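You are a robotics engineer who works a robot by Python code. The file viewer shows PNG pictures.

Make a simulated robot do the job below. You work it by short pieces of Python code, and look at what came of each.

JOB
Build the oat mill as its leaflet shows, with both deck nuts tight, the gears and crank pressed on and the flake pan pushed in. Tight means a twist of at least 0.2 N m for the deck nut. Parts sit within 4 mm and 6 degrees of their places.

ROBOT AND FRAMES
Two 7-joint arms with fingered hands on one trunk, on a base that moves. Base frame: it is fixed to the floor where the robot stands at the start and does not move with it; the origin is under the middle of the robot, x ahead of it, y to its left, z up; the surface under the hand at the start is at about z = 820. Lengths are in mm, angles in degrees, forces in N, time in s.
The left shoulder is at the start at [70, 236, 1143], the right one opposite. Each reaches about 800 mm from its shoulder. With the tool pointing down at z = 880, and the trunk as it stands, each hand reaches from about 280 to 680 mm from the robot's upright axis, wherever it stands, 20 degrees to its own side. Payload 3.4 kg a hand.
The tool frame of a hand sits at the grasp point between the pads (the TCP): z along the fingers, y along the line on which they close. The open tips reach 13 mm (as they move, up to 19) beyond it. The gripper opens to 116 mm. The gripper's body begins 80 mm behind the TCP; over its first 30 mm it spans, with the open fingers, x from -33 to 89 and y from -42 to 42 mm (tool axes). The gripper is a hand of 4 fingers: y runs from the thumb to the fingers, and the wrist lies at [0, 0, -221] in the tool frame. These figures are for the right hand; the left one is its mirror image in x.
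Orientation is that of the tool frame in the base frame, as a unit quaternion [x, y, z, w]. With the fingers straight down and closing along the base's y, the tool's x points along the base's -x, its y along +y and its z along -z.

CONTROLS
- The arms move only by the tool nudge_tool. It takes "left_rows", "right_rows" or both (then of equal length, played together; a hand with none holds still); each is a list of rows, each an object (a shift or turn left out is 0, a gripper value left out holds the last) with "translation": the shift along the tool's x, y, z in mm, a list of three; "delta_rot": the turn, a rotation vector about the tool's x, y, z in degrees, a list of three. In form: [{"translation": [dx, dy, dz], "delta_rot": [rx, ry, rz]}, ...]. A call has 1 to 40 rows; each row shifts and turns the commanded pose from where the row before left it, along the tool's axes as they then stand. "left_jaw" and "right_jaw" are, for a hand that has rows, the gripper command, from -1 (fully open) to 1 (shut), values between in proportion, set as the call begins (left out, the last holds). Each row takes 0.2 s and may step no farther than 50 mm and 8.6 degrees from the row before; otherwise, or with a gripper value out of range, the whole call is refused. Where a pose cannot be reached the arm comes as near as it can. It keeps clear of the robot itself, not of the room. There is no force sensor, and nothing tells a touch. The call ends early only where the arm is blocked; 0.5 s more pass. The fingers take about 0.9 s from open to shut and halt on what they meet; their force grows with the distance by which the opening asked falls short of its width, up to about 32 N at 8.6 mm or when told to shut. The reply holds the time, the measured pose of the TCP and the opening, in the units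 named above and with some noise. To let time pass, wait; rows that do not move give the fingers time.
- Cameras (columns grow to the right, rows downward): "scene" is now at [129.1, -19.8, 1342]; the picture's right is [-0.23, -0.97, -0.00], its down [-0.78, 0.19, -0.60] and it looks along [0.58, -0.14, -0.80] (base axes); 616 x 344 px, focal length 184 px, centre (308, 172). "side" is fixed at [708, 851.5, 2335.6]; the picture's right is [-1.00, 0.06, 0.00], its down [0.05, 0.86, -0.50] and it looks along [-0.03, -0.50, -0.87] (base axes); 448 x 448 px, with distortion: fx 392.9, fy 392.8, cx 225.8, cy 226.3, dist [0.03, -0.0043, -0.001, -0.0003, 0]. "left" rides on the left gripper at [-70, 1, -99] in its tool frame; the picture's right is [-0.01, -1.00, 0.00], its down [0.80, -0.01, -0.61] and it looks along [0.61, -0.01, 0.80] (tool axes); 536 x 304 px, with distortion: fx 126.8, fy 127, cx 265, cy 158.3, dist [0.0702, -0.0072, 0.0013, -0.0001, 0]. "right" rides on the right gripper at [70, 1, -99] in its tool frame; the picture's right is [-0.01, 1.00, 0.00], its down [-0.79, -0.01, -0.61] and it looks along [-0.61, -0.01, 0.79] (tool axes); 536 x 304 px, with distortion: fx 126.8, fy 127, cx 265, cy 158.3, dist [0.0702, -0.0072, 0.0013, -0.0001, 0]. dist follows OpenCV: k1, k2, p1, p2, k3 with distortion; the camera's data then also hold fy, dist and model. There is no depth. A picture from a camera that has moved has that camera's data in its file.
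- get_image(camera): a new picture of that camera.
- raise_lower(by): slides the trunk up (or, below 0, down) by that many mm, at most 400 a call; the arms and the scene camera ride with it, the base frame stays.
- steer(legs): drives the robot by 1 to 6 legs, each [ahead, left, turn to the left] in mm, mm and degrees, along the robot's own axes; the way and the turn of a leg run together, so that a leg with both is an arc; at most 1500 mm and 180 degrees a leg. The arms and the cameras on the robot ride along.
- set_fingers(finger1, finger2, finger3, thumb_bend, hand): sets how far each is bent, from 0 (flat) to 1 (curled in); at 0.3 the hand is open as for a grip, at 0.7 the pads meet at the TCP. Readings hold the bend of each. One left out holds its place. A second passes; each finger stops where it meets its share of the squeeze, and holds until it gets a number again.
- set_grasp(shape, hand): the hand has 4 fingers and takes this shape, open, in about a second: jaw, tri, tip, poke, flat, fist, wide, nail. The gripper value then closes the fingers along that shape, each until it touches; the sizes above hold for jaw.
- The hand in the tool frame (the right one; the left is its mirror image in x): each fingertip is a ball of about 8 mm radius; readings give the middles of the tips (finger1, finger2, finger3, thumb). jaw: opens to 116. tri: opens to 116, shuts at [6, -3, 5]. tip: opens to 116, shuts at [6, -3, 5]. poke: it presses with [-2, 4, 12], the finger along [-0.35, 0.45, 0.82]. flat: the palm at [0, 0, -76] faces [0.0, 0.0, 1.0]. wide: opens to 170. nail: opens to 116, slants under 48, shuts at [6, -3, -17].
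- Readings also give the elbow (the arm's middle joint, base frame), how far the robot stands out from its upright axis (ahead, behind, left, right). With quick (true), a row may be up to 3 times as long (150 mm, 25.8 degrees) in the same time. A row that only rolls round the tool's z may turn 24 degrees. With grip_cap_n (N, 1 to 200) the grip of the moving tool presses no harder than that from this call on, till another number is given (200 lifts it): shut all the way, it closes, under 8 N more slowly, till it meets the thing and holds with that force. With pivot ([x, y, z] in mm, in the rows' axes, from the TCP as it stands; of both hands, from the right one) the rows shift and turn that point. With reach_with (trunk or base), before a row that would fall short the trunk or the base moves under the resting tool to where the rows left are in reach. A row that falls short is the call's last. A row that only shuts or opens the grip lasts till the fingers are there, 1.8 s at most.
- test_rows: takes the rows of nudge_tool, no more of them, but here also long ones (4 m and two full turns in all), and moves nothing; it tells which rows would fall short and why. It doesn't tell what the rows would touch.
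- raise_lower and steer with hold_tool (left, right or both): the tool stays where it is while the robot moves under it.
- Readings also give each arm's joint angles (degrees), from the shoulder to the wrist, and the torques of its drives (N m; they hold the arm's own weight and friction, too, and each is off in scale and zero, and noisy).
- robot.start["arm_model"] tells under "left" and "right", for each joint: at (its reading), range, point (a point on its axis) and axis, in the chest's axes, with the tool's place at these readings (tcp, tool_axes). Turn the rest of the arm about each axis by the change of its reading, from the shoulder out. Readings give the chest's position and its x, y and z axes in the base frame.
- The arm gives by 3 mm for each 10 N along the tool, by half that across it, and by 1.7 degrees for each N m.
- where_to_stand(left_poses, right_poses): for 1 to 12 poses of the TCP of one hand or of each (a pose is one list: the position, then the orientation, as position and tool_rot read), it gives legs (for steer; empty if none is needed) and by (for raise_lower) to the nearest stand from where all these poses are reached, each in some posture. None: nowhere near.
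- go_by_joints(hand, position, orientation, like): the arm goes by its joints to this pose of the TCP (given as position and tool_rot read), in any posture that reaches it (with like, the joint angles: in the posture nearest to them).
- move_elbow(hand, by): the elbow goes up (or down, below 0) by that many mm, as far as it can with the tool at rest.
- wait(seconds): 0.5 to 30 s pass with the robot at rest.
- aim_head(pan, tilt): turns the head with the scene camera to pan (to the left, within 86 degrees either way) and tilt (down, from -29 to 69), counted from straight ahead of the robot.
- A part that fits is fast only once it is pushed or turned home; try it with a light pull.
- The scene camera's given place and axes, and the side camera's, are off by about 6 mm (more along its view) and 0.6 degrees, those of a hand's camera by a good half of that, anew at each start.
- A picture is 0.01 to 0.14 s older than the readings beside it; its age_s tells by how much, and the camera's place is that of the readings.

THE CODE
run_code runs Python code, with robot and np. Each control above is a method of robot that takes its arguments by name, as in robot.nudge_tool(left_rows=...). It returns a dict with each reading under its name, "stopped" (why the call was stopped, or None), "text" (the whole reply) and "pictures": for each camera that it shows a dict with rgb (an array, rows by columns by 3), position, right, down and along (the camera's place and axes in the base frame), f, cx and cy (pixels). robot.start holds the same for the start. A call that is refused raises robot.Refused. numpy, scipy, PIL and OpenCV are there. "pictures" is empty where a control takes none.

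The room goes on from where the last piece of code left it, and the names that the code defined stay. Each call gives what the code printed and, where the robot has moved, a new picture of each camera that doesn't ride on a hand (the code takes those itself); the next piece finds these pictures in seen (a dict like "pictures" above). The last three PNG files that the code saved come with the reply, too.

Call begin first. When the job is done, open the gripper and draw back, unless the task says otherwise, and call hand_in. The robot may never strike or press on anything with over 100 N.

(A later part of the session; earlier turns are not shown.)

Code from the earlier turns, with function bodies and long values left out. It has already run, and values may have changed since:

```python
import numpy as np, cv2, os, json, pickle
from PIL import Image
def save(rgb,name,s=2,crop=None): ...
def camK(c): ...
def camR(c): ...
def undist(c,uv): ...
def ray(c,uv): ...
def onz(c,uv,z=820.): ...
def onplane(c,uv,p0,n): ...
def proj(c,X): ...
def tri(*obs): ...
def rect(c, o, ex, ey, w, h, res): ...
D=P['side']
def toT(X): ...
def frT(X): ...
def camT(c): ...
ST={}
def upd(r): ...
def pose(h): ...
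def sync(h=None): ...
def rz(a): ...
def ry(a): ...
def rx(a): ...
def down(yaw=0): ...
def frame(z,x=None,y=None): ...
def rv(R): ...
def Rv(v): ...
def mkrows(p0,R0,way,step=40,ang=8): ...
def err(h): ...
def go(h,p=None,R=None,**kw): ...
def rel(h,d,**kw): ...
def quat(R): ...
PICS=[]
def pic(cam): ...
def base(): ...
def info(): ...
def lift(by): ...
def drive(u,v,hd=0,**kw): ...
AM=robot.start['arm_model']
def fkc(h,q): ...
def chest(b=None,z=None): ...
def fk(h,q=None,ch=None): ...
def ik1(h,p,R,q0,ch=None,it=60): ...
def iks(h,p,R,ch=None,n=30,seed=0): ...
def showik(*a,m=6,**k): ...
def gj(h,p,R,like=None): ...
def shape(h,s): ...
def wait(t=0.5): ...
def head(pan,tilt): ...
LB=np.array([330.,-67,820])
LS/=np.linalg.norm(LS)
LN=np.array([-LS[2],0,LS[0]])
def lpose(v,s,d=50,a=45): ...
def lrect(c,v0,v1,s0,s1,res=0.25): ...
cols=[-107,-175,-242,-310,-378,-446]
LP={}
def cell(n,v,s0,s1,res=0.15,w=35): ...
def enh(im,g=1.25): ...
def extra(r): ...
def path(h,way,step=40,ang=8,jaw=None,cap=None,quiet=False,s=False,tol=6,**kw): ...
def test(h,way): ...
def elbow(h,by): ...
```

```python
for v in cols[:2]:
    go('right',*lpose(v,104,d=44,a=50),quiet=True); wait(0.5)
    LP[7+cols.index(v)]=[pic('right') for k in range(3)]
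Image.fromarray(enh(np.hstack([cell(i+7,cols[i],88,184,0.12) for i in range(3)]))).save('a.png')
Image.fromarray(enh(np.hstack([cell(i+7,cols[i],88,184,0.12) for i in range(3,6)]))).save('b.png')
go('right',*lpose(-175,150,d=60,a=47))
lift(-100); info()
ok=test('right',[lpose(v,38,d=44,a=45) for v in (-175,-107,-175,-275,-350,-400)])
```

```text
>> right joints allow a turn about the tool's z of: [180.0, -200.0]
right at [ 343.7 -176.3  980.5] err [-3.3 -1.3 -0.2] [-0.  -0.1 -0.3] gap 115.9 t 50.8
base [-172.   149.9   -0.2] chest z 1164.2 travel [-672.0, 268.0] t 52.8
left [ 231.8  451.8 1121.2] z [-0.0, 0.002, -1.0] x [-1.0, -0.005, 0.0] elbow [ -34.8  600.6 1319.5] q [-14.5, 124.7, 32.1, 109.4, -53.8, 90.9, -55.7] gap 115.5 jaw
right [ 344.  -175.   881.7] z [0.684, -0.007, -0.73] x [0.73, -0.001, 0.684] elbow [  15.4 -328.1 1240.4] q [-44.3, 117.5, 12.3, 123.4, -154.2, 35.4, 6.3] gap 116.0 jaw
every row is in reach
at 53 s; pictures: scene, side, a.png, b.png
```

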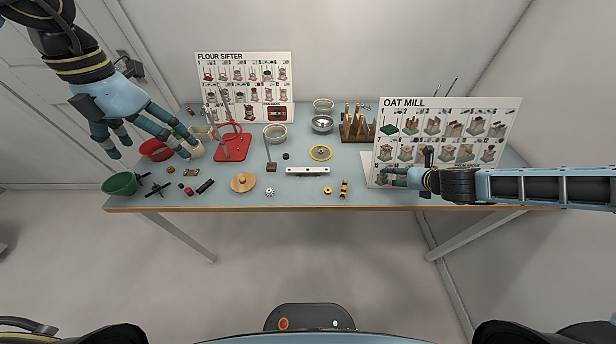

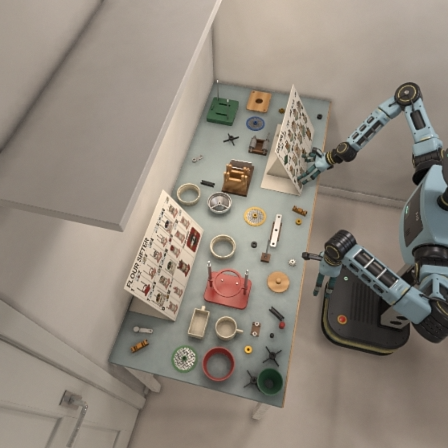

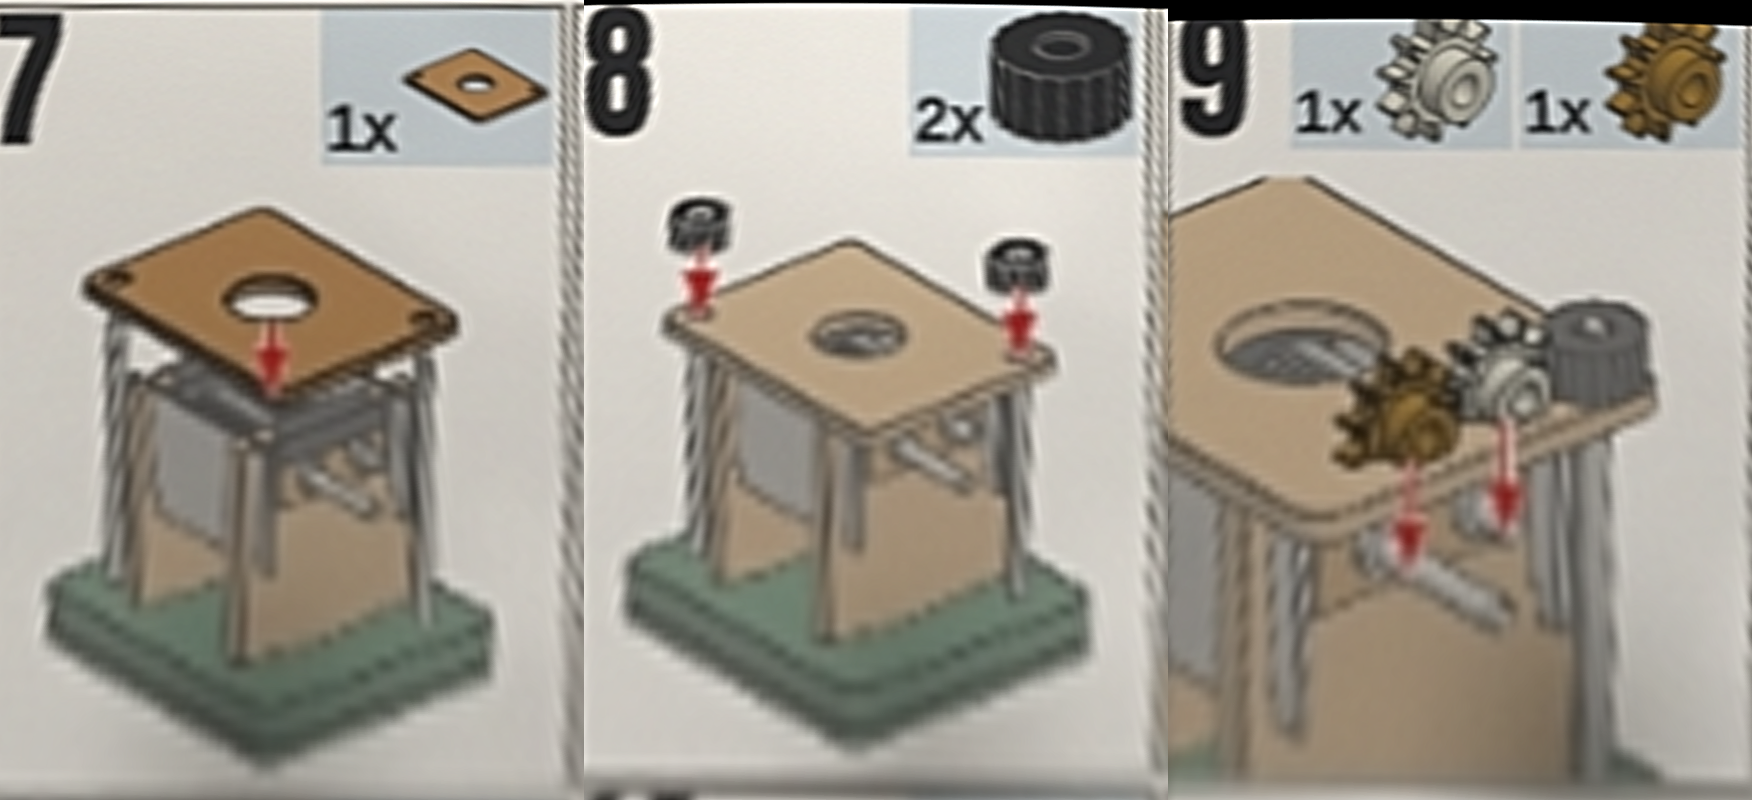

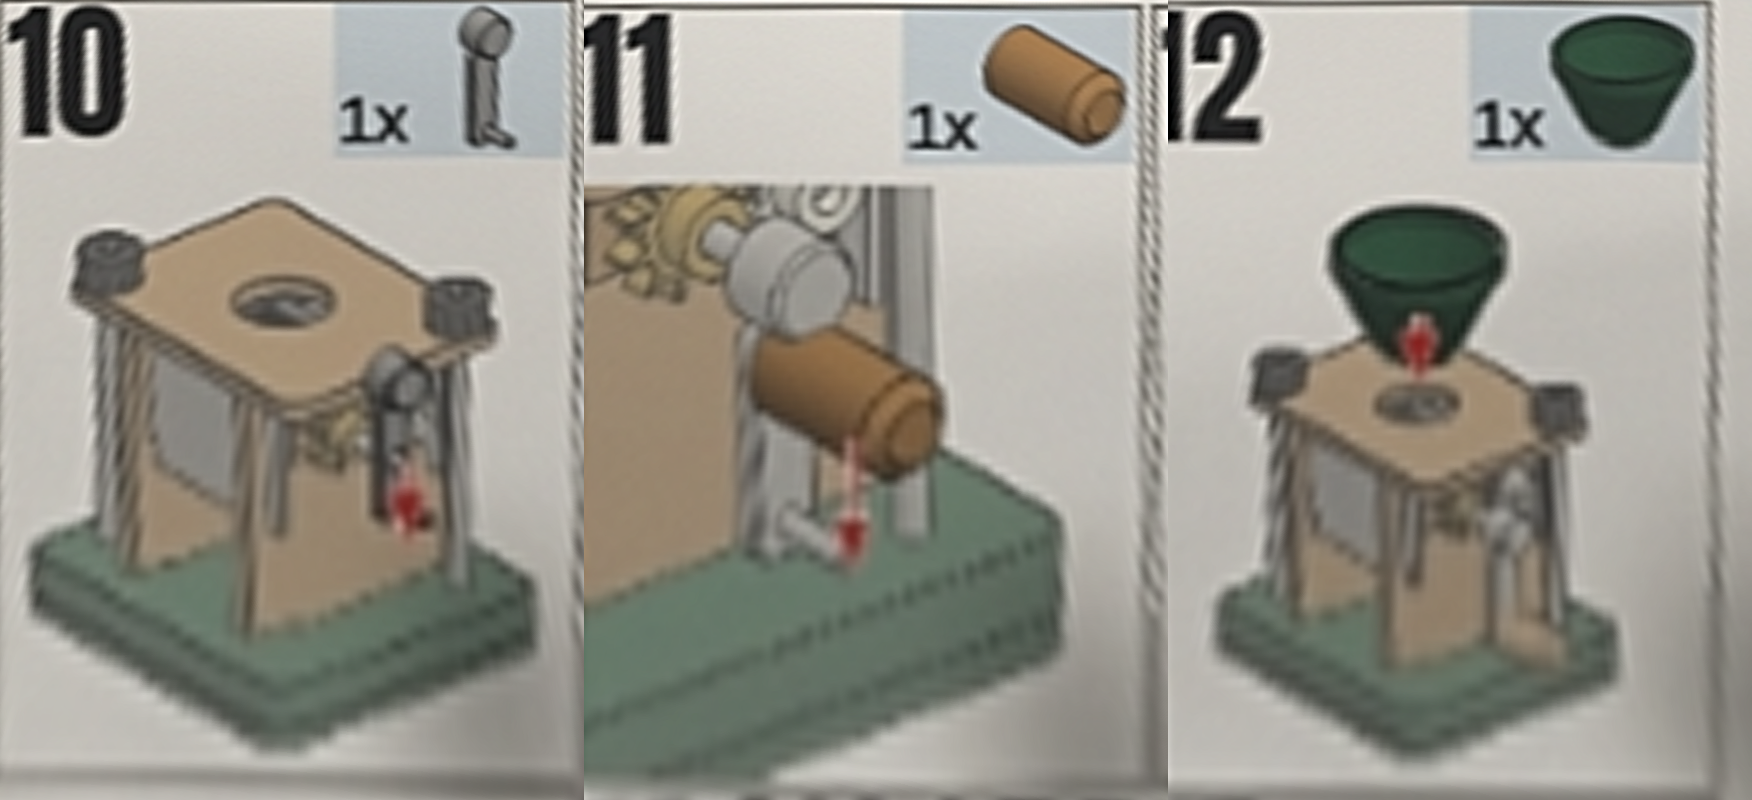

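```python
for n,v in [(14,-175),(13,-107),(15,-275),(16,-400)]:
    go('right',*lpose(v,38,d=44,a=45),quiet=True); wait(0.5)
    LP[n]=[pic('right') for k in range(3)]
Image.fromarray(enh(np.hstack([cell(13,-107,-4,92,0.1),cell(14,-175,-4,92,0.1)]))).save('a.png')
Image.fromarray(enh(np.hstack([cell(15,-275,-4,92,0.1,40),cell(16,-410,-4,92,0.1,50)]))).save('b.png')
go('right',*lpose(-300,120,d=120,a=45))
d1=pic('side')
a=np.array(D['rgb']).astype(float);b=d1['rgb'].astype(float)
save(np.hstack([a[70:220,230:340],b[70:220,230:340],np.clip(128+2*(b-a),0,255)[70:220,230:340]]).astype(np.uint8),'c.png',5)
```

```text
>> right joints allow a turn about the tool's z of: [230.0, -180.0]
right at [ 281.  -299.9  979.4] err [ 1.   0.1 -2.7] [0.2 0.4 0. ] gap 116.0 t 61.1
at 61 s; pictures: scene, side, a.png, b.png, c.png
```

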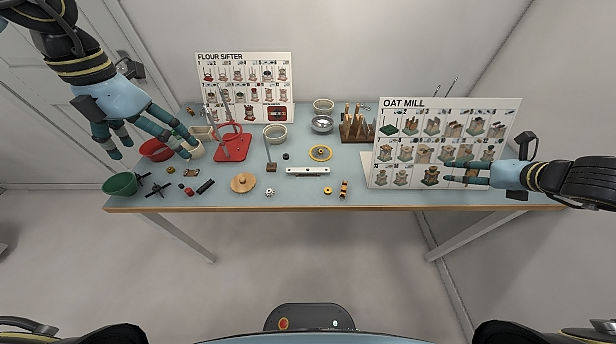

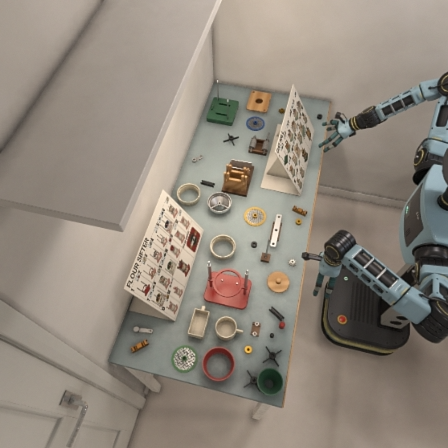

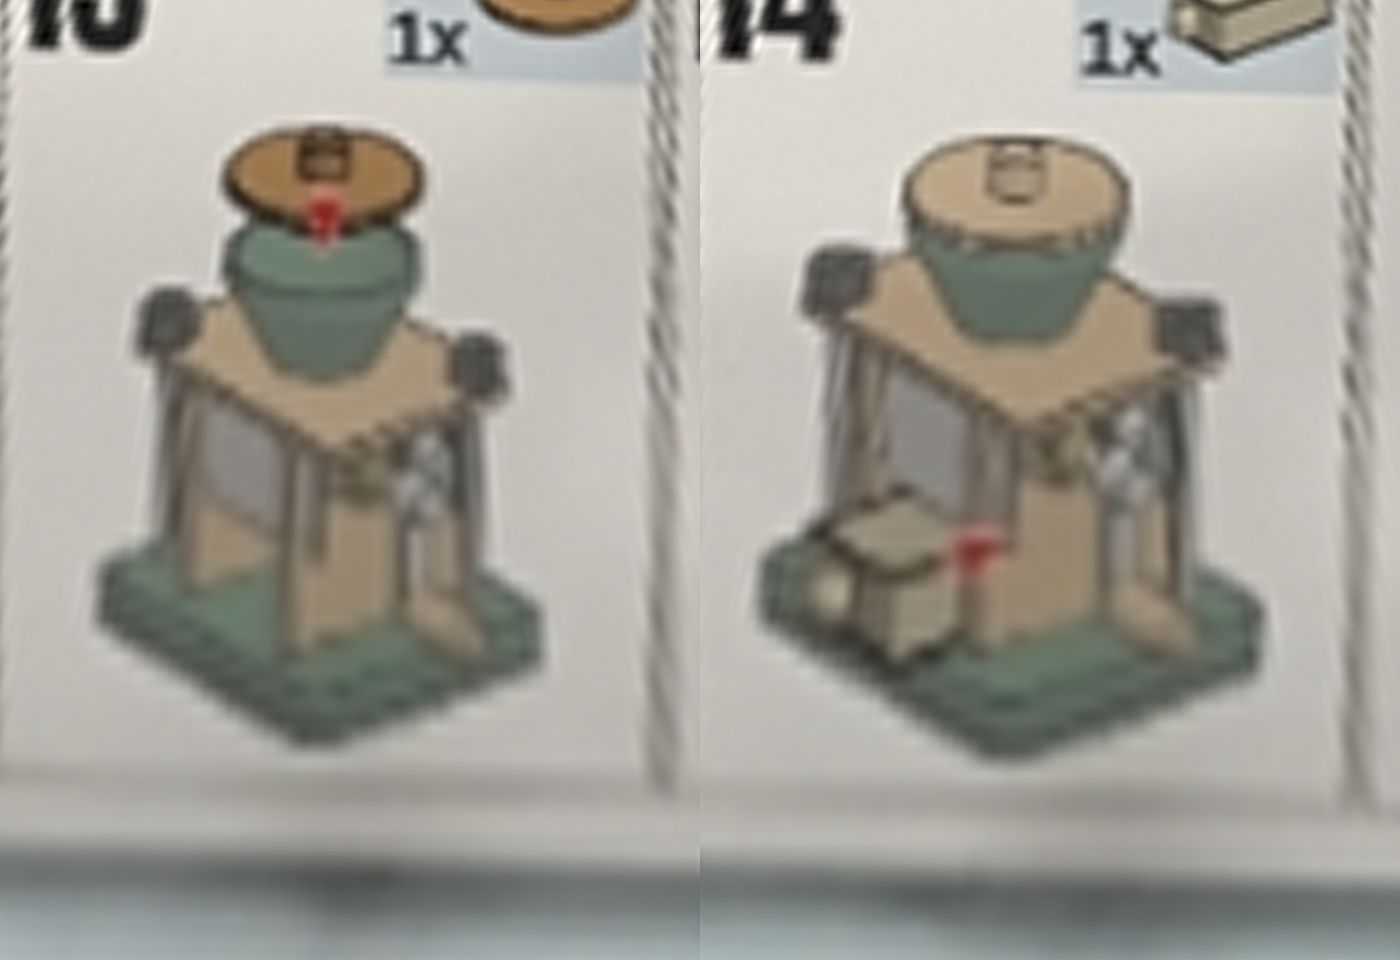

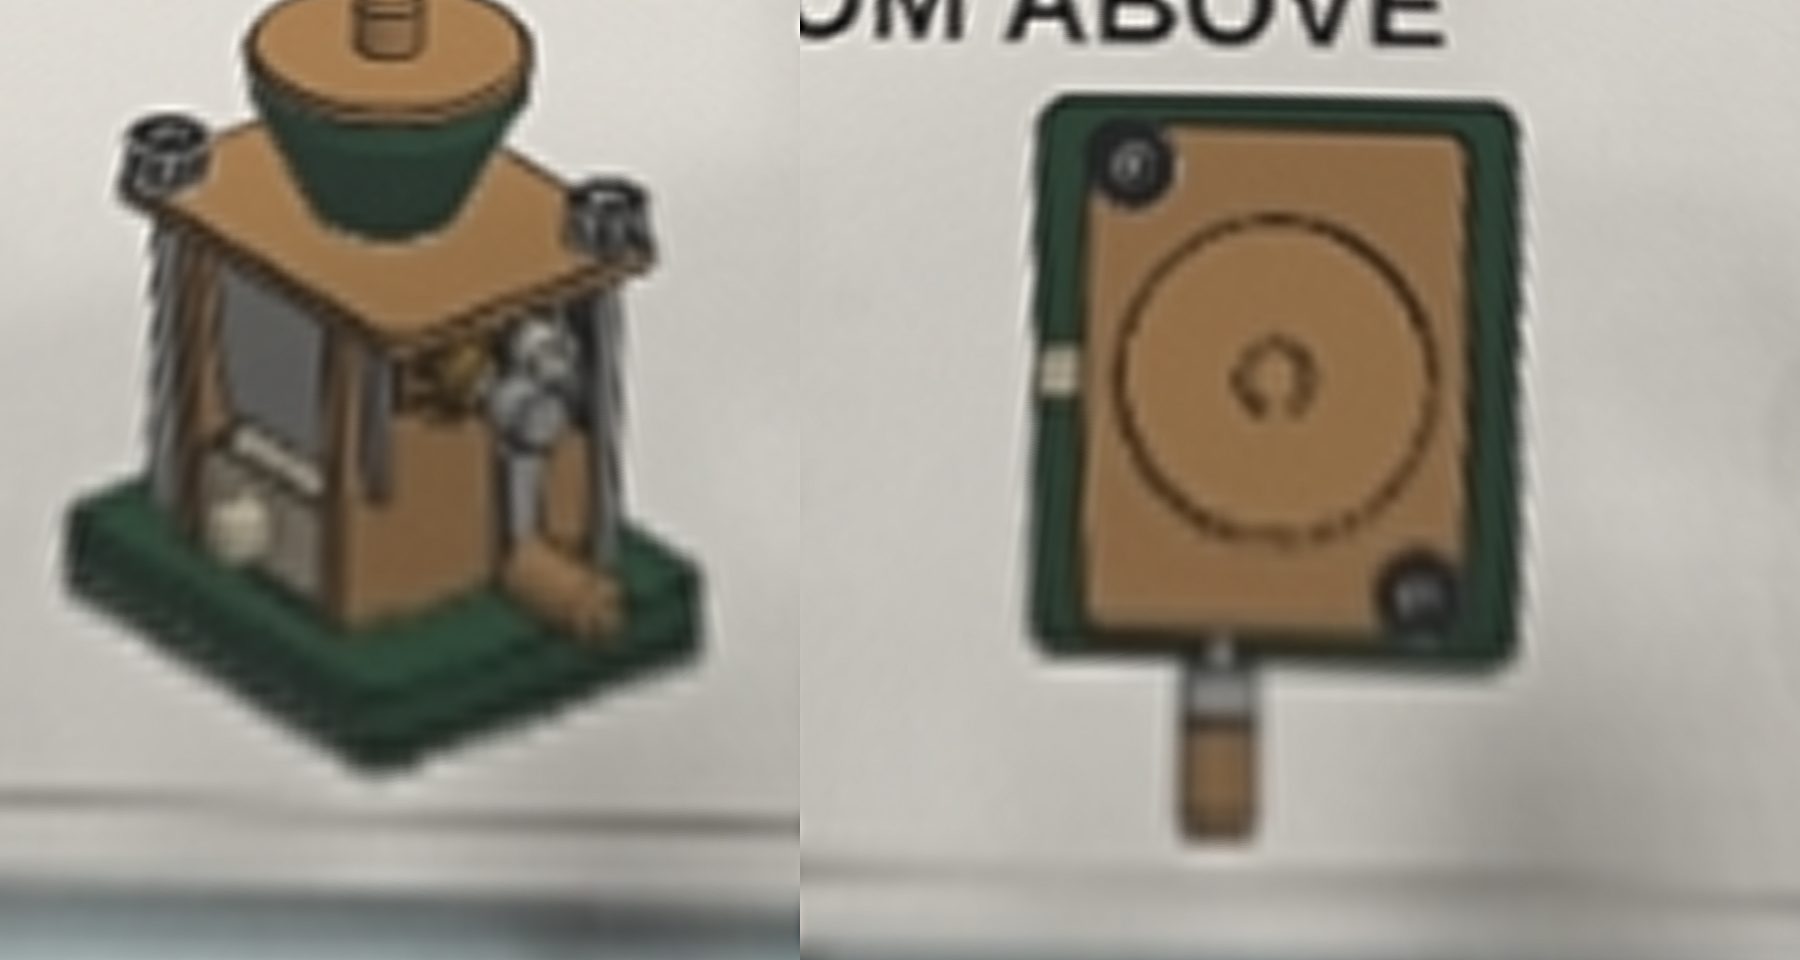

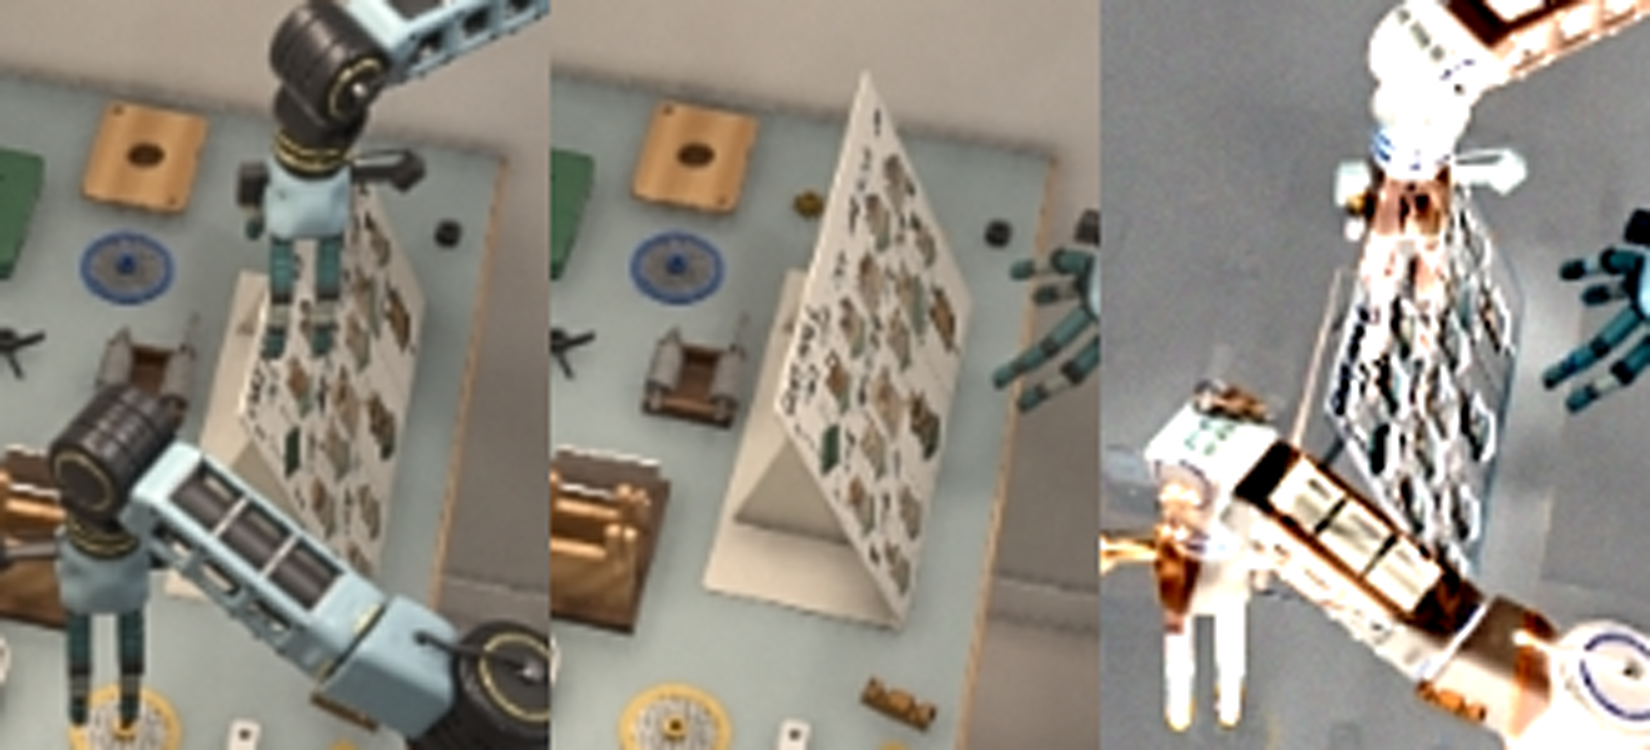

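```python
lib5 = r'''
def _rod(a,t):
    x,y,z=a;c=np.cos(t);s=np.sin(t);C=1-c
    return np.array([[c+x*x*C,x*y*C-z*s,x*z*C+y*s],[y*x*C+z*s,c+y*y*C,y*z*C-x*s],[z*x*C-y*s,z*y*C+x*s,c+z*z*C]])
_AM={}
for _h in('left','right'):
    m=AM[_h];ax=np.array(m['axis'],float);ax/=np.linalg.norm(ax,axis=1)[:,None]
    u_,s_,vt_=np.linalg.svd(np.array(m['tool_axes'],float).T)
    _AM[_h]=(ax,np.array(m['point'],float),np.array(m['at'],float),np.array(m['tcp'],float),u_@vt_)
def fkc(h,q):
    ax,pt,at,tcp,Rt=_AM[h];R=np.eye(3);t=np.zeros(3);pts=np.zeros((7,3));axs=np.zeros((7,3))
    d=np.radians(np.array(q)-at)
    for i in range(7):
        pts[i]=R@pt[i]+t;axs[i]=R@ax[i]
        Ri=_rod(ax[i],d[i]);t=R@(pt[i]-Ri@pt[i])+t;R=R@Ri
    return R@tcp+t,R@Rt,pts,axs
'''
open('lib5.py','w').write(lib5); exec(lib5)
go('right',[300,-250,1100],None)
lift(200); info()
b=base()
for z in (1300,1400):
  for d in (350,450):
    for tz in (850,1000):
        print('chest',z,'d',d,'tz',tz)
        showik('right',[d,-150,tz],down(0),ch=chest([0,0,0],z),n=24,m=3)
```

```text
>> right joints allow a turn about the tool's z of: [250.0, -110.0]
right at [ 299.5 -252.9 1099.6] err [-0.5 -2.9 -0.4] [0.1 0.2 0.3] gap 116.0 t 63.2
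base [-172.   149.9   -0.2] chest z 1362.9 travel [-872.0, 68.0] t 66.2
left [ 232.2  450.6 1319.6] z [0.0, 0.0, -1.0] x [-1.0, -0.009, 0.0] elbow [ -32.8  600.8 1518.4] q [-14.8, 124.6, 32.3, 109.3, -54.0, 91.0, -55.6] gap 115.5 jaw
right [ 299.8 -252.4 1299.3] z [0.707, 0.009, -0.707] x [0.707, 0.003, 0.707] elbow [-153.8 -313.8 1506. ] q [29.9, 126.4, -27.0, 127.6, -79.9, 35.5, -62.2] gap 116.0 jaw
chest 1300 d 350 tz 850
  marg 29 [ 27.  42. -63. 111.  43. -86. -31.] elbow [ 179. -399. 1111.]
  marg 20 [ 11.  33. -44. 111.  31. -95. -42.] elbow [ 135. -366. 1068.]
  marg 19 [  9.  31. -41. 111.  29. -96. -44.] elbow [ 127. -358. 1062.]
chest 1300 d 350 tz 1000
  marg 6 [  35.   43.  -50.  128.   58. -109.  -25.] elbow [ 206. -405. 1136.]
  marg 6 [  35.   43.  -49.  128.   58. -109.  -25.] elbow [ 206. -405. 1136.]
  marg 5 [  34.   42.  -48.  128.   57. -110.  -25.] elbow [ 204. -402. 1130.]
chest 1300 d 450 tz 850
  marg 30 [ 38.  31. -61.  88.  48. -85. -43.] elbow [ 230. -356. 1116.]
  marg 21 [ 24.  22. -40.  88.  32. -94. -54.] elbow [ 196. -318. 1072.]
  marg 20 [ 23.  20. -38.  88.  30. -95. -55.] elbow [ 192. -312. 1068.]
chest 1300 d 450 tz 1000
  marg 11 [ 116.   30. -136.  104.  -73.   55.  150.] elbow [ 298. -354. 1389.]
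  marg 8 [  46.   34.  -51.  104.   57. -107.  -37.] elbow [ 252. -370. 1148.]
  marg 8 [  46.   34.  -50.  104.   57. -107.  -38.] elbow [ 251. -369. 1147.]
chest 1400 d 350 tz 850
  marg 44 [ 26.  36. -70.  92.  38. -71. -34.] elbow [ 179. -372. 1191.]
  marg 32 [  0.  17. -32.  92.  15. -83. -58.] elbow [  93. -301. 1135.]
  marg 31 [ -3.  12. -27.  92.  10. -84. -63.] elbow [  80. -280. 1130.]
chest 1400 d 350 tz 1000
  marg 26 [  72.   48. -106.  118.   65.  -71.  -13.] elbow [ 259. -419. 1332.]
  marg 21 [ 29.  44. -59. 118.  47. -94. -29.] elbow [ 185. -406. 1221.]
  marg 14 [  17.   37.  -46.  118.   39. -101.  -36.] elbow [ 156. -383. 1187.]
chest 1400 d 450 tz 850
  marg 46 [ 36.  24. -68.  67.  46. -69. -48.] elbow [ 230. -320. 1197.]
  marg 35 [ 20.  12. -35.  67.  21. -79. -63.] elbow [ 184. -274. 1155.]
  marg 34 [ 20.  11. -35.  67.  21. -79. -63.] elbow [ 184. -273. 1155.]
chest 1400 d 450 tz 1000
  marg 22 [ 40.  33. -58.  95.  50. -93. -41.] elbow [ 234. -365. 1226.]
  marg 17 [  32.   28.  -47.   95. -138.   98.  134.] elbow [ 217. -345. 1199.]
  marg 16 [ 31.  27. -45.  95.  40. -99. -47.] elbow [ 214. -341. 1194.]
at 66 s; pictures: scene, side
```

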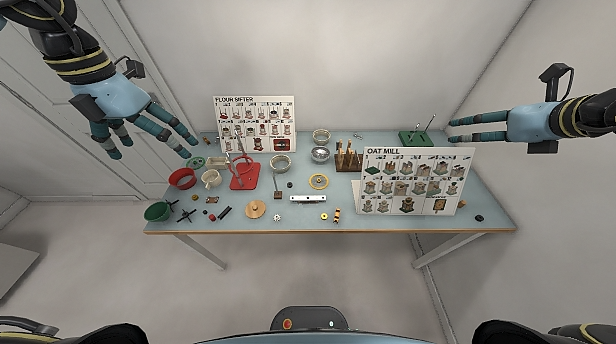

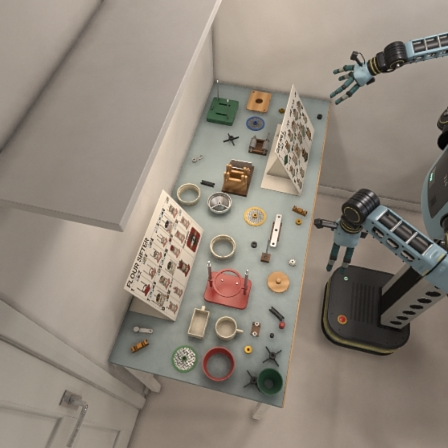

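```python
lift(55)
b=base()
pr=[b[0]+400,b[1]-230,1160];pl=[b[0]+400,b[1]+230,1160]
o=showik('right',pr,down(0),n=40,m=8)
o=showik('left',pl,down(180),n=40,m=8)
```

```text
marg 22 [ 73.  64. -79. 122.  82. -90. -33.] elbow [  40. -320. 1385.]
  marg 17 [ 55.  61. -59. 122.  76. -98. -34.] elbow [  36. -314. 1345.]
  marg 15 [-46. 132.  32. 122. 105. -57. -34.] elbow [  58. -279. 1538.]
  marg 14 [-46. 133.  32. 122. -75.  57. 145.] elbow [  58. -277. 1540.]
  marg 9 [ 126.   54. -138.  122.   99.  -65.  -33.] elbow [  55. -297. 1506.]
  marg 9 [  42.   55.  -44.  122.   70. -106.  -37.] elbow [  31. -300. 1307.]
  marg 6 [ 128.   53. -141.  122.  -80.   63.  147.] elbow [  56. -293. 1515.]
  marg 6 [-40. 141.  23. 122. -67.  49. 142.] elbow [  62. -249. 1573.]
  marg 22 [ 73.  64. -79. 122.  82. -90. -33.] elbow [  39.  619. 1384.]
  marg 17 [ 55.  61. -59. 122.  76. -98. -35.] elbow [  34.  612. 1344.]
  marg 15 [-46. 132.  32. 122. 105. -58. -35.] elbow [  57.  577. 1538.]
  marg 14 [-46. 133.  32. 122. -75.  57. 145.] elbow [  57.  577. 1539.]
  marg 9 [ 126.   54. -138.  122.   99.  -65.  -33.] elbow [  53.  597. 1505.]
  marg 9 [  42.   55.  -43.  122.   70. -106.  -37.] elbow [  29.  599. 1306.]
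  marg 5 [  38.   52.  -38.  122.   67. -110.  -38.] elbow [  27.  591. 1290.]
  marg 5 [-40. 142.  22. 122. -66.  48. 141.] elbow [  60.  546. 1575.]
at 67 s; pictures: scene, side
```

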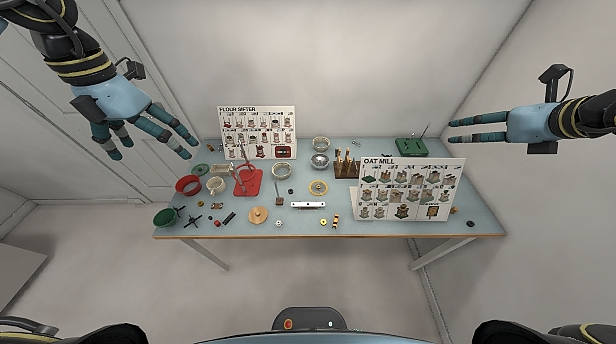

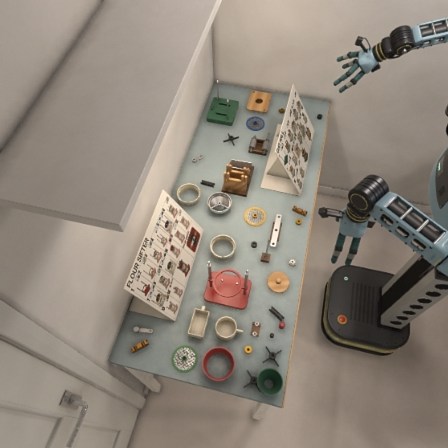

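```python
QN=[60,58,-68,122,78,-95,-34]
gj('right',pr,down(0),like=QN)
gj('left',pl,down(180),like=QN)
path('right',[(None,down(90)),(None,down(60))],quiet=True) if False else None
info()
c=pic('right');save(c['rgb'],'a.png',2)
c=pic('left');save(c['rgb'],'b.png',2)
```

```text
right at [ 228.2  -79.2 1159.8] err [ 0.2  0.9 -0.2] [ 0.1 -0.3  0.1] q [58.8, 62.4, -63.1, 123.1, 77.3, -96.3, -33.3] elbow [  36.5 -318.4 1353.9]
left at [ 228.4  380.5 1160.4] err [0.4 0.5 0.4] [-0.1 -0.  -0. ] q [58.5, 62.6, -62.6, 122.8, 77.6, -96.4, -34.0] elbow [  30.7  615.  1351.8]
base [-172.   149.9   -0.2] chest z 1420.8 travel [-927.0, 13.0] t 74.1
left [ 228.4  380.5 1160.4] z [0.0, -0.002, -1.0] x [1.0, -0.001, 0.0] elbow [  30.7  615.  1351.8] q [58.5, 62.6, -62.6, 122.8, 77.6, -96.4, -34.0] gap 115.6 jaw
right [ 228.2  -79.4 1159.8] z [-0.002, -0.0, -1.0] x [-1.0, -0.001, 0.002] elbow [  36.5 -318.4 1353.9] q [58.8, 62.3, -63.1, 122.9, 77.5, -96.4, -33.4] gap 116.0 jaw
at 74 s; pictures: scene, side, a.png, b.png
```

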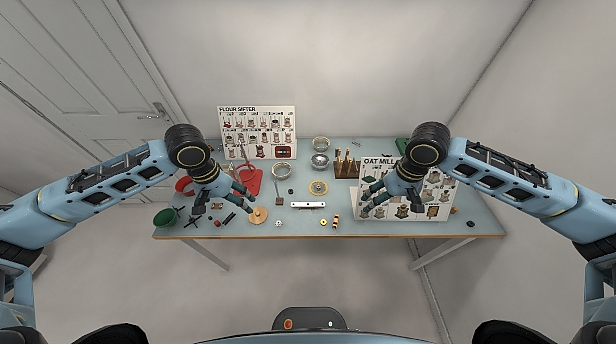

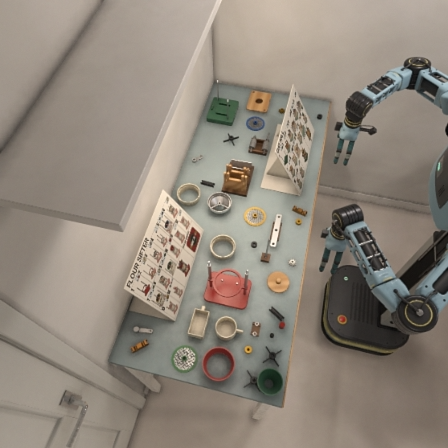

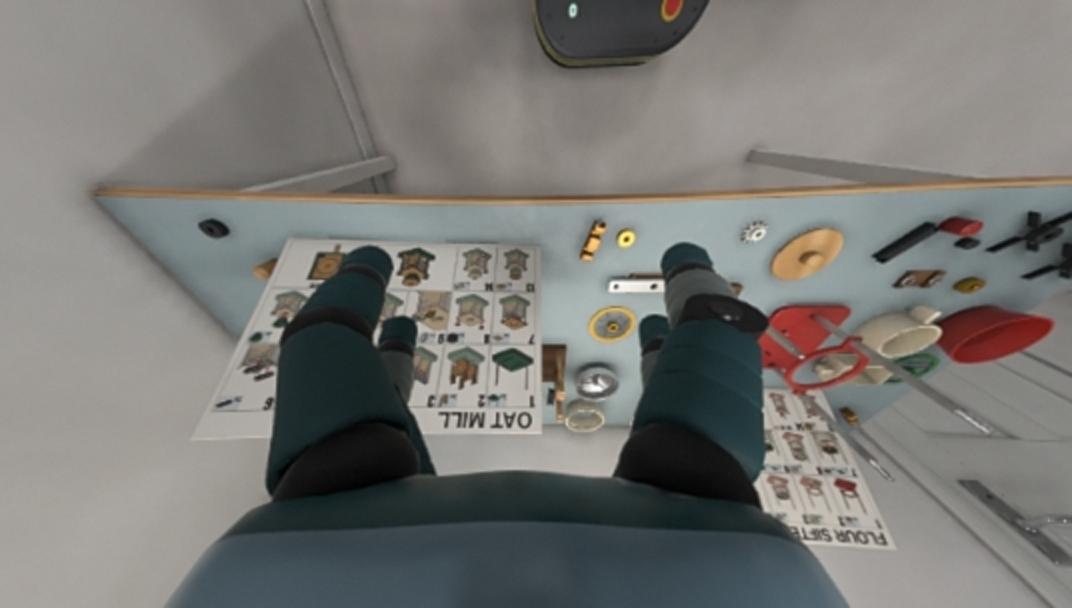

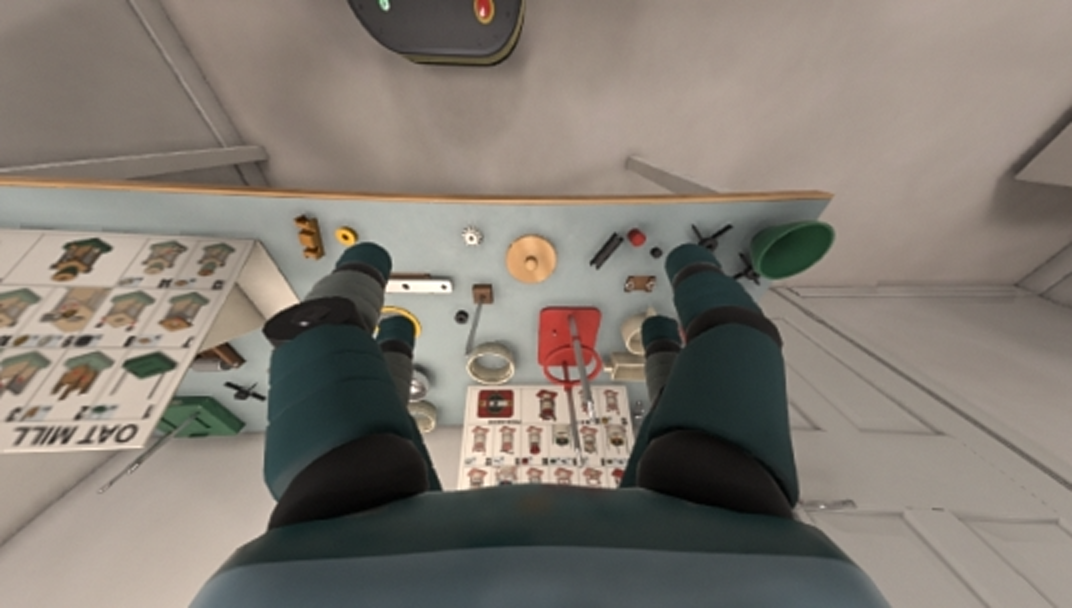

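```python
cr,cl=PICS[-2],PICS[-1]
print('legs',onz(cr,(392/2,163/2),0),onz(cr,(750/2,153/2),0),onz(cl,(630/2,160/2),0),onz(cl,(265/2,153/2),0))
print('post front',tri((cr,(992/2,432/2)),(cl,(589/2,414/2))))
print('post back',tri((cr,(890/2,478/2)),(cl,(580/2,464/2))))
DT=camT(D)
print('post front',tri((DT,(740/3,815/3)),(cl,(589/2,414/2))))
print('spindle',tri((DT,(808/3,718/3)),(cl,(468/2,352/2))))
print('rod',tri((DT,(653/3,242/3)),(cl,(100/2,490/2))))
print('leaflet top corners',tri((cr,(541/2,433/2)),(cl,(138/2,448/2))), tri((cr,(192/2,438/2)),(d1,(230+(867-550)/5,70+68/5))))
print('leaflet bottom',onz(cr,(540/2,247/2)),onz(cr,(290/2,238/2)))
drive(-120,-100,0); wait(); sync(); info()
def cpose(v,s,d,tilt,yaw,roll=0):
    p=LB+LS*s+LN*d;p[1]=v
    return p,rx(roll)@ry(-tilt)@down(yaw)
CR=[cpose(-330,230,110,0,0),cpose(-330,130,105,0,0),cpose(-250,130,105,0,45),cpose(-280,150,105,0,90),cpose(-280,150,115,20,110),cpose(-300,160,100,25,60),cpose(-300,160,90,30,0),cpose(-260,180,100,25,-50),cpose(-280,140,105,0,-80),cpose(-300,140,110,0,-30,20),cpose(-300,140,110,10,20,-20),cpose(-330,250,130,0,0)]
test('right',CR)
```

```text
legs [ 310.8 -655.4    0. ] [299.6 803.2   0. ] [294.  793.3   0. ] [ 307.  -677.1    0. ]
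post front (array([ 473.3,  460.9, 1067. ]), array([2.9, 2.2]))
post back (array([ 619. ,  467. , 1063.5]), array([1.4, 1.1]))
post front (array([ 484.5,  465.4, 1053.3]), array([0.2, 0.3]))
spindle (array([429.9, 287.3, 990.3]), array([0.5, 0.7]))
rod (array([ 845.2, -546.6,  987.5]), array([0.8, 1.9]))
leaflet top corners (array([ 477.9,  -69.5, 1089.4]), array([0.9, 1.1])) (array([ 472.4, -490.8, 1082.8]), array([1.7, 0.5]))
leaflet bottom [336.9 -64.3 820. ] [ 323.4 -486.5  820. ]
base [-113.6 -103.5   -0.7]
base [-113.6 -103.5   -0.7] chest z 1419.9 travel [-927.0, 13.0] t 77.4
left [ 284.8  124.3 1160.4] z [-0.0, 0.002, -1.0] x [1.0, -0.009, -0.0] elbow [  93.6  362.6 1356.3] q [58.5, 62.5, -62.7, 122.7, 77.6, -96.5, -34.0] gap 115.6 jaw
right [ 280.6 -336.3 1160.1] z [-0.002, -0.0, -1.0] x [-1.0, 0.005, 0.002] elbow [  88.3 -573.3 1354.9] q [58.8, 62.3, -63.1, 123.0, 77.5, -96.4, -33.3] gap 116.0 jaw
every row is in reach
at 77 s; pictures: scene, side
```

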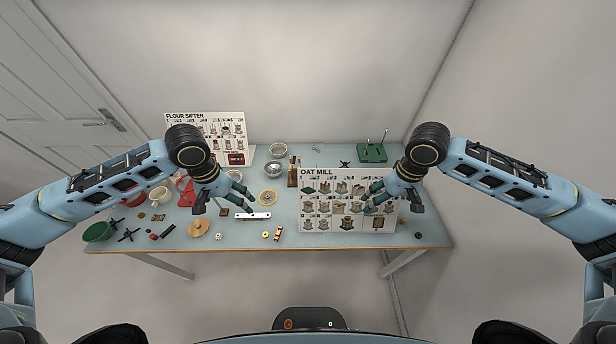

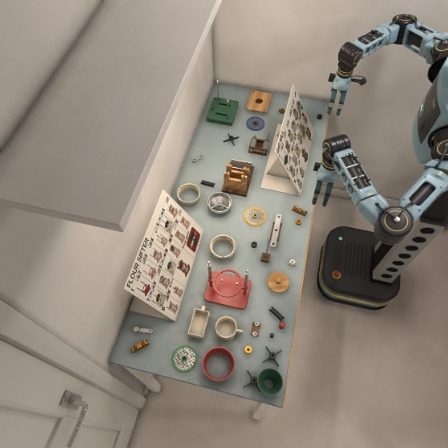

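```python
CALR=[]
for p,R in CR:
    go('right',p,R,quiet=True); wait(0.5)
    c=pic('right'); CALR.append(c); e=err('right'); print(e[0],e[1],toT(ST['right_elbow']))
def grid(ims,n): 
    ims=list(ims)
    while len(ims)%n: ims.append(np.zeros_like(ims[0]))
    return np.vstack([np.hstack(ims[i:i+n]) for i in range(0,len(ims),n)])
Image.fromarray(grid([c['rgb'] for c in CALR],3)).save('a.png')
```

```text
[0.3 0.1 0.3] [ 0.1 -0.3  0.1] [ 111.1 -539.3 1316.8]
[ 1.1  0.6 -1.7] [ 0.1 -0.3  0.1] [  92.4 -538.7 1288.9]
[0.9 1.7 0.5] [ 0.1 -0.1  0.1] [ 131.9 -494.  1280.8]
[0.3 2.  0.1] [ 0.  -0.2 -0. ] [ 133.2 -518.3 1306.7]
[ 0.6  0.7 -0.3] [ 0.1 -0.2 -0.1] [ 100.4 -540.7 1312.6]
[-0.5  0.6 -0.7] [ 0.1 -0.2 -0.1] [  77.7 -553.3 1301.5]
[ 0.1  0.2 -1.2] [-0.2 -0.  -0.2] [  53.9 -548.2 1268.1]
[ 0.4 -0.6 -1. ] [ 0.1  0.1 -0.2] [  61.6 -513.8 1236.9]
[-0.5  0.6 -1. ] [-0.1 -0.2 -0. ] [  71.5 -482.7 1216.1]
[ 1.4  1.6 -0.5] [ 0.1 -0.3 -0.1] [  38.8 -538.1 1247.4]
[0.8 1.9 0.8] [ 0.  -0.4 -0.1] [ 107.4 -488.4 1246. ]
[ 2.2 -1.6 -0.3] [-0. -0. -0.] [ 100.8 -529.1 1286. ]
at 104 s; pictures: scene, side, a.png
```

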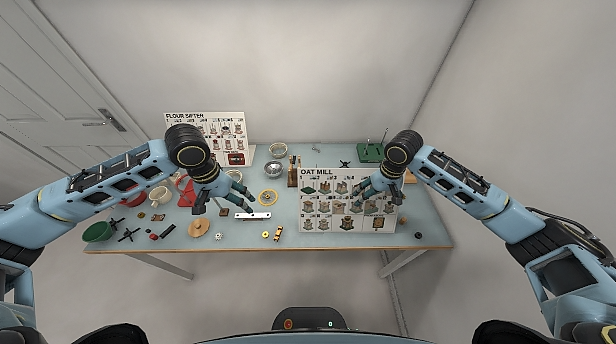

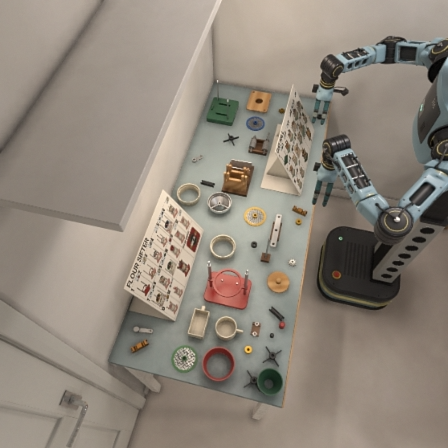

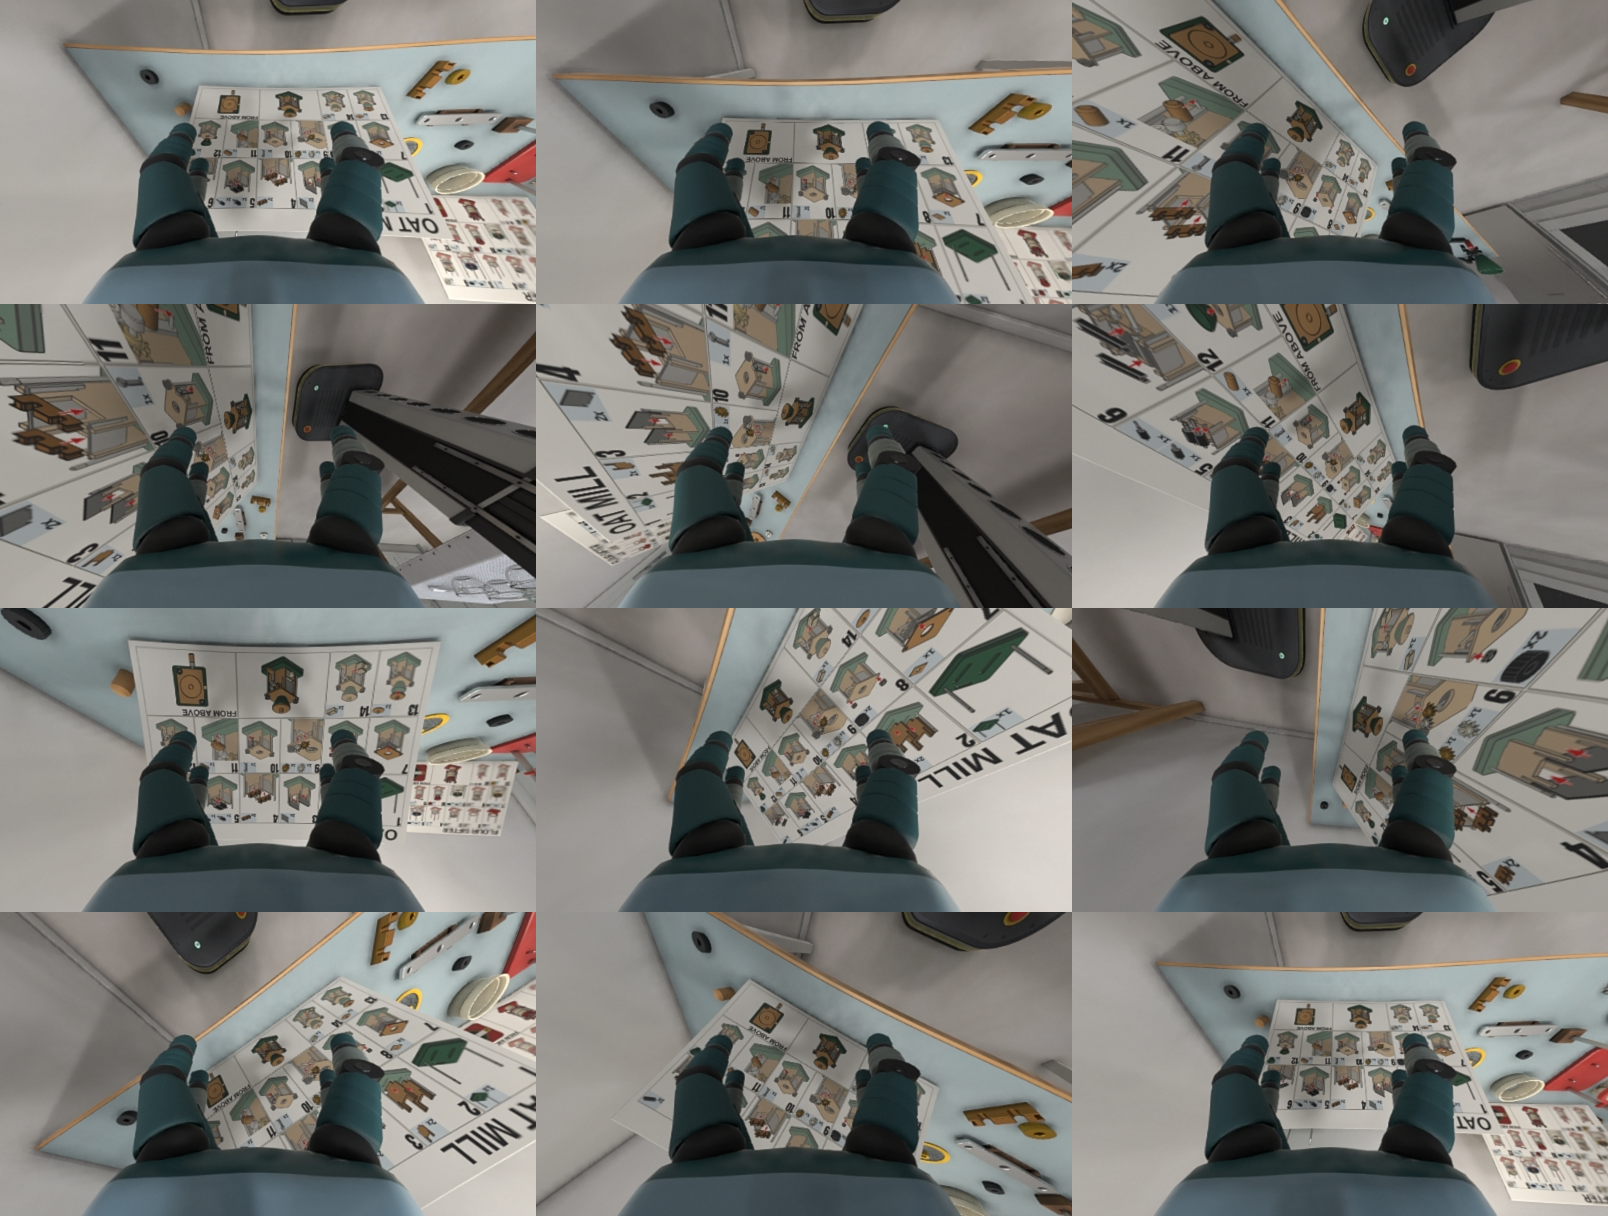

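```python
go('right',[230,-430,1100],down(0),quiet=True)
CL=[cpose(-120,260,130,0,180),cpose(-150,140,105,0,180),cpose(-150,130,105,0,180-45),cpose(-160,150,105,0,180-90),cpose(-160,150,115,20,180-110),cpose(-160,160,100,25,180-60),cpose(-170,160,90,30,180),cpose(-130,180,100,25,180+45),cpose(-120,140,105,0,180+60),cpose(-140,140,110,0,180+30,-20),cpose(-120,140,110,10,180-20,15),cpose(-120,250,130,0,180)]
if test('left',CL):
    CALL=[]
    for p,R in CL:
        go('left',p,R,quiet=True); wait(0.5)
        c=pic('left'); CALL.append(c); e=err('left'); print(e[0],e[1],toT(ST['left_elbow']))
    Image.fromarray(grid([c['rgb'] for c in CALL],3)).save('a.png')
```

```text
every row is in reach
[-3.7 -1.  -0.7] [-0.1  0.2  0.1] [ 202.   156.5 1301.4]
[-4.6  1.1  0.1] [-0.1  0.2  0.1] [ 178.4  127.5 1260. ]
[-1.4 -1.   0.6] [-0.   0.   0.2] [ 187.7  128.5 1272. ]
[ 0.6 -2.8  0.5] [-0.3  0.1 -0.2] [ 201.5  119.5 1294.6]
[-0.4 -2.1  0.4] [-0.3  0.3 -0.1] [ 207.   130.5 1308.3]
[-2.4 -2.1  1.5] [0.  0.2 0.1] [ 186.9  136.5 1271.4]
[-1.9 -1.9  0.2] [-0.1  0.1  0.1] [ 149.4  127.1 1225.9]
[-2.6 -1.9 -0.7] [0.  0.3 0.3] [ 119.   155.3 1200. ]
[-1.6 -0.7  1. ] [-0.3  0.2  0.4] [ 117.6  128.5 1198.2]
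[-3.  -0.1 -0.5] [-0.4  0.2  0.2] [ 103.   172.8 1195.1]
[-1.1 -1.  -0.8] [-0.4  0.1  0.1] [ 161.5  116.3 1239.7]
[-3.1 -0.5 -1.1] [-0.1  0.2 -0.2] [ 174.9  140.6 1257.4]
at 134 s; pictures: scene, side, a.png
```

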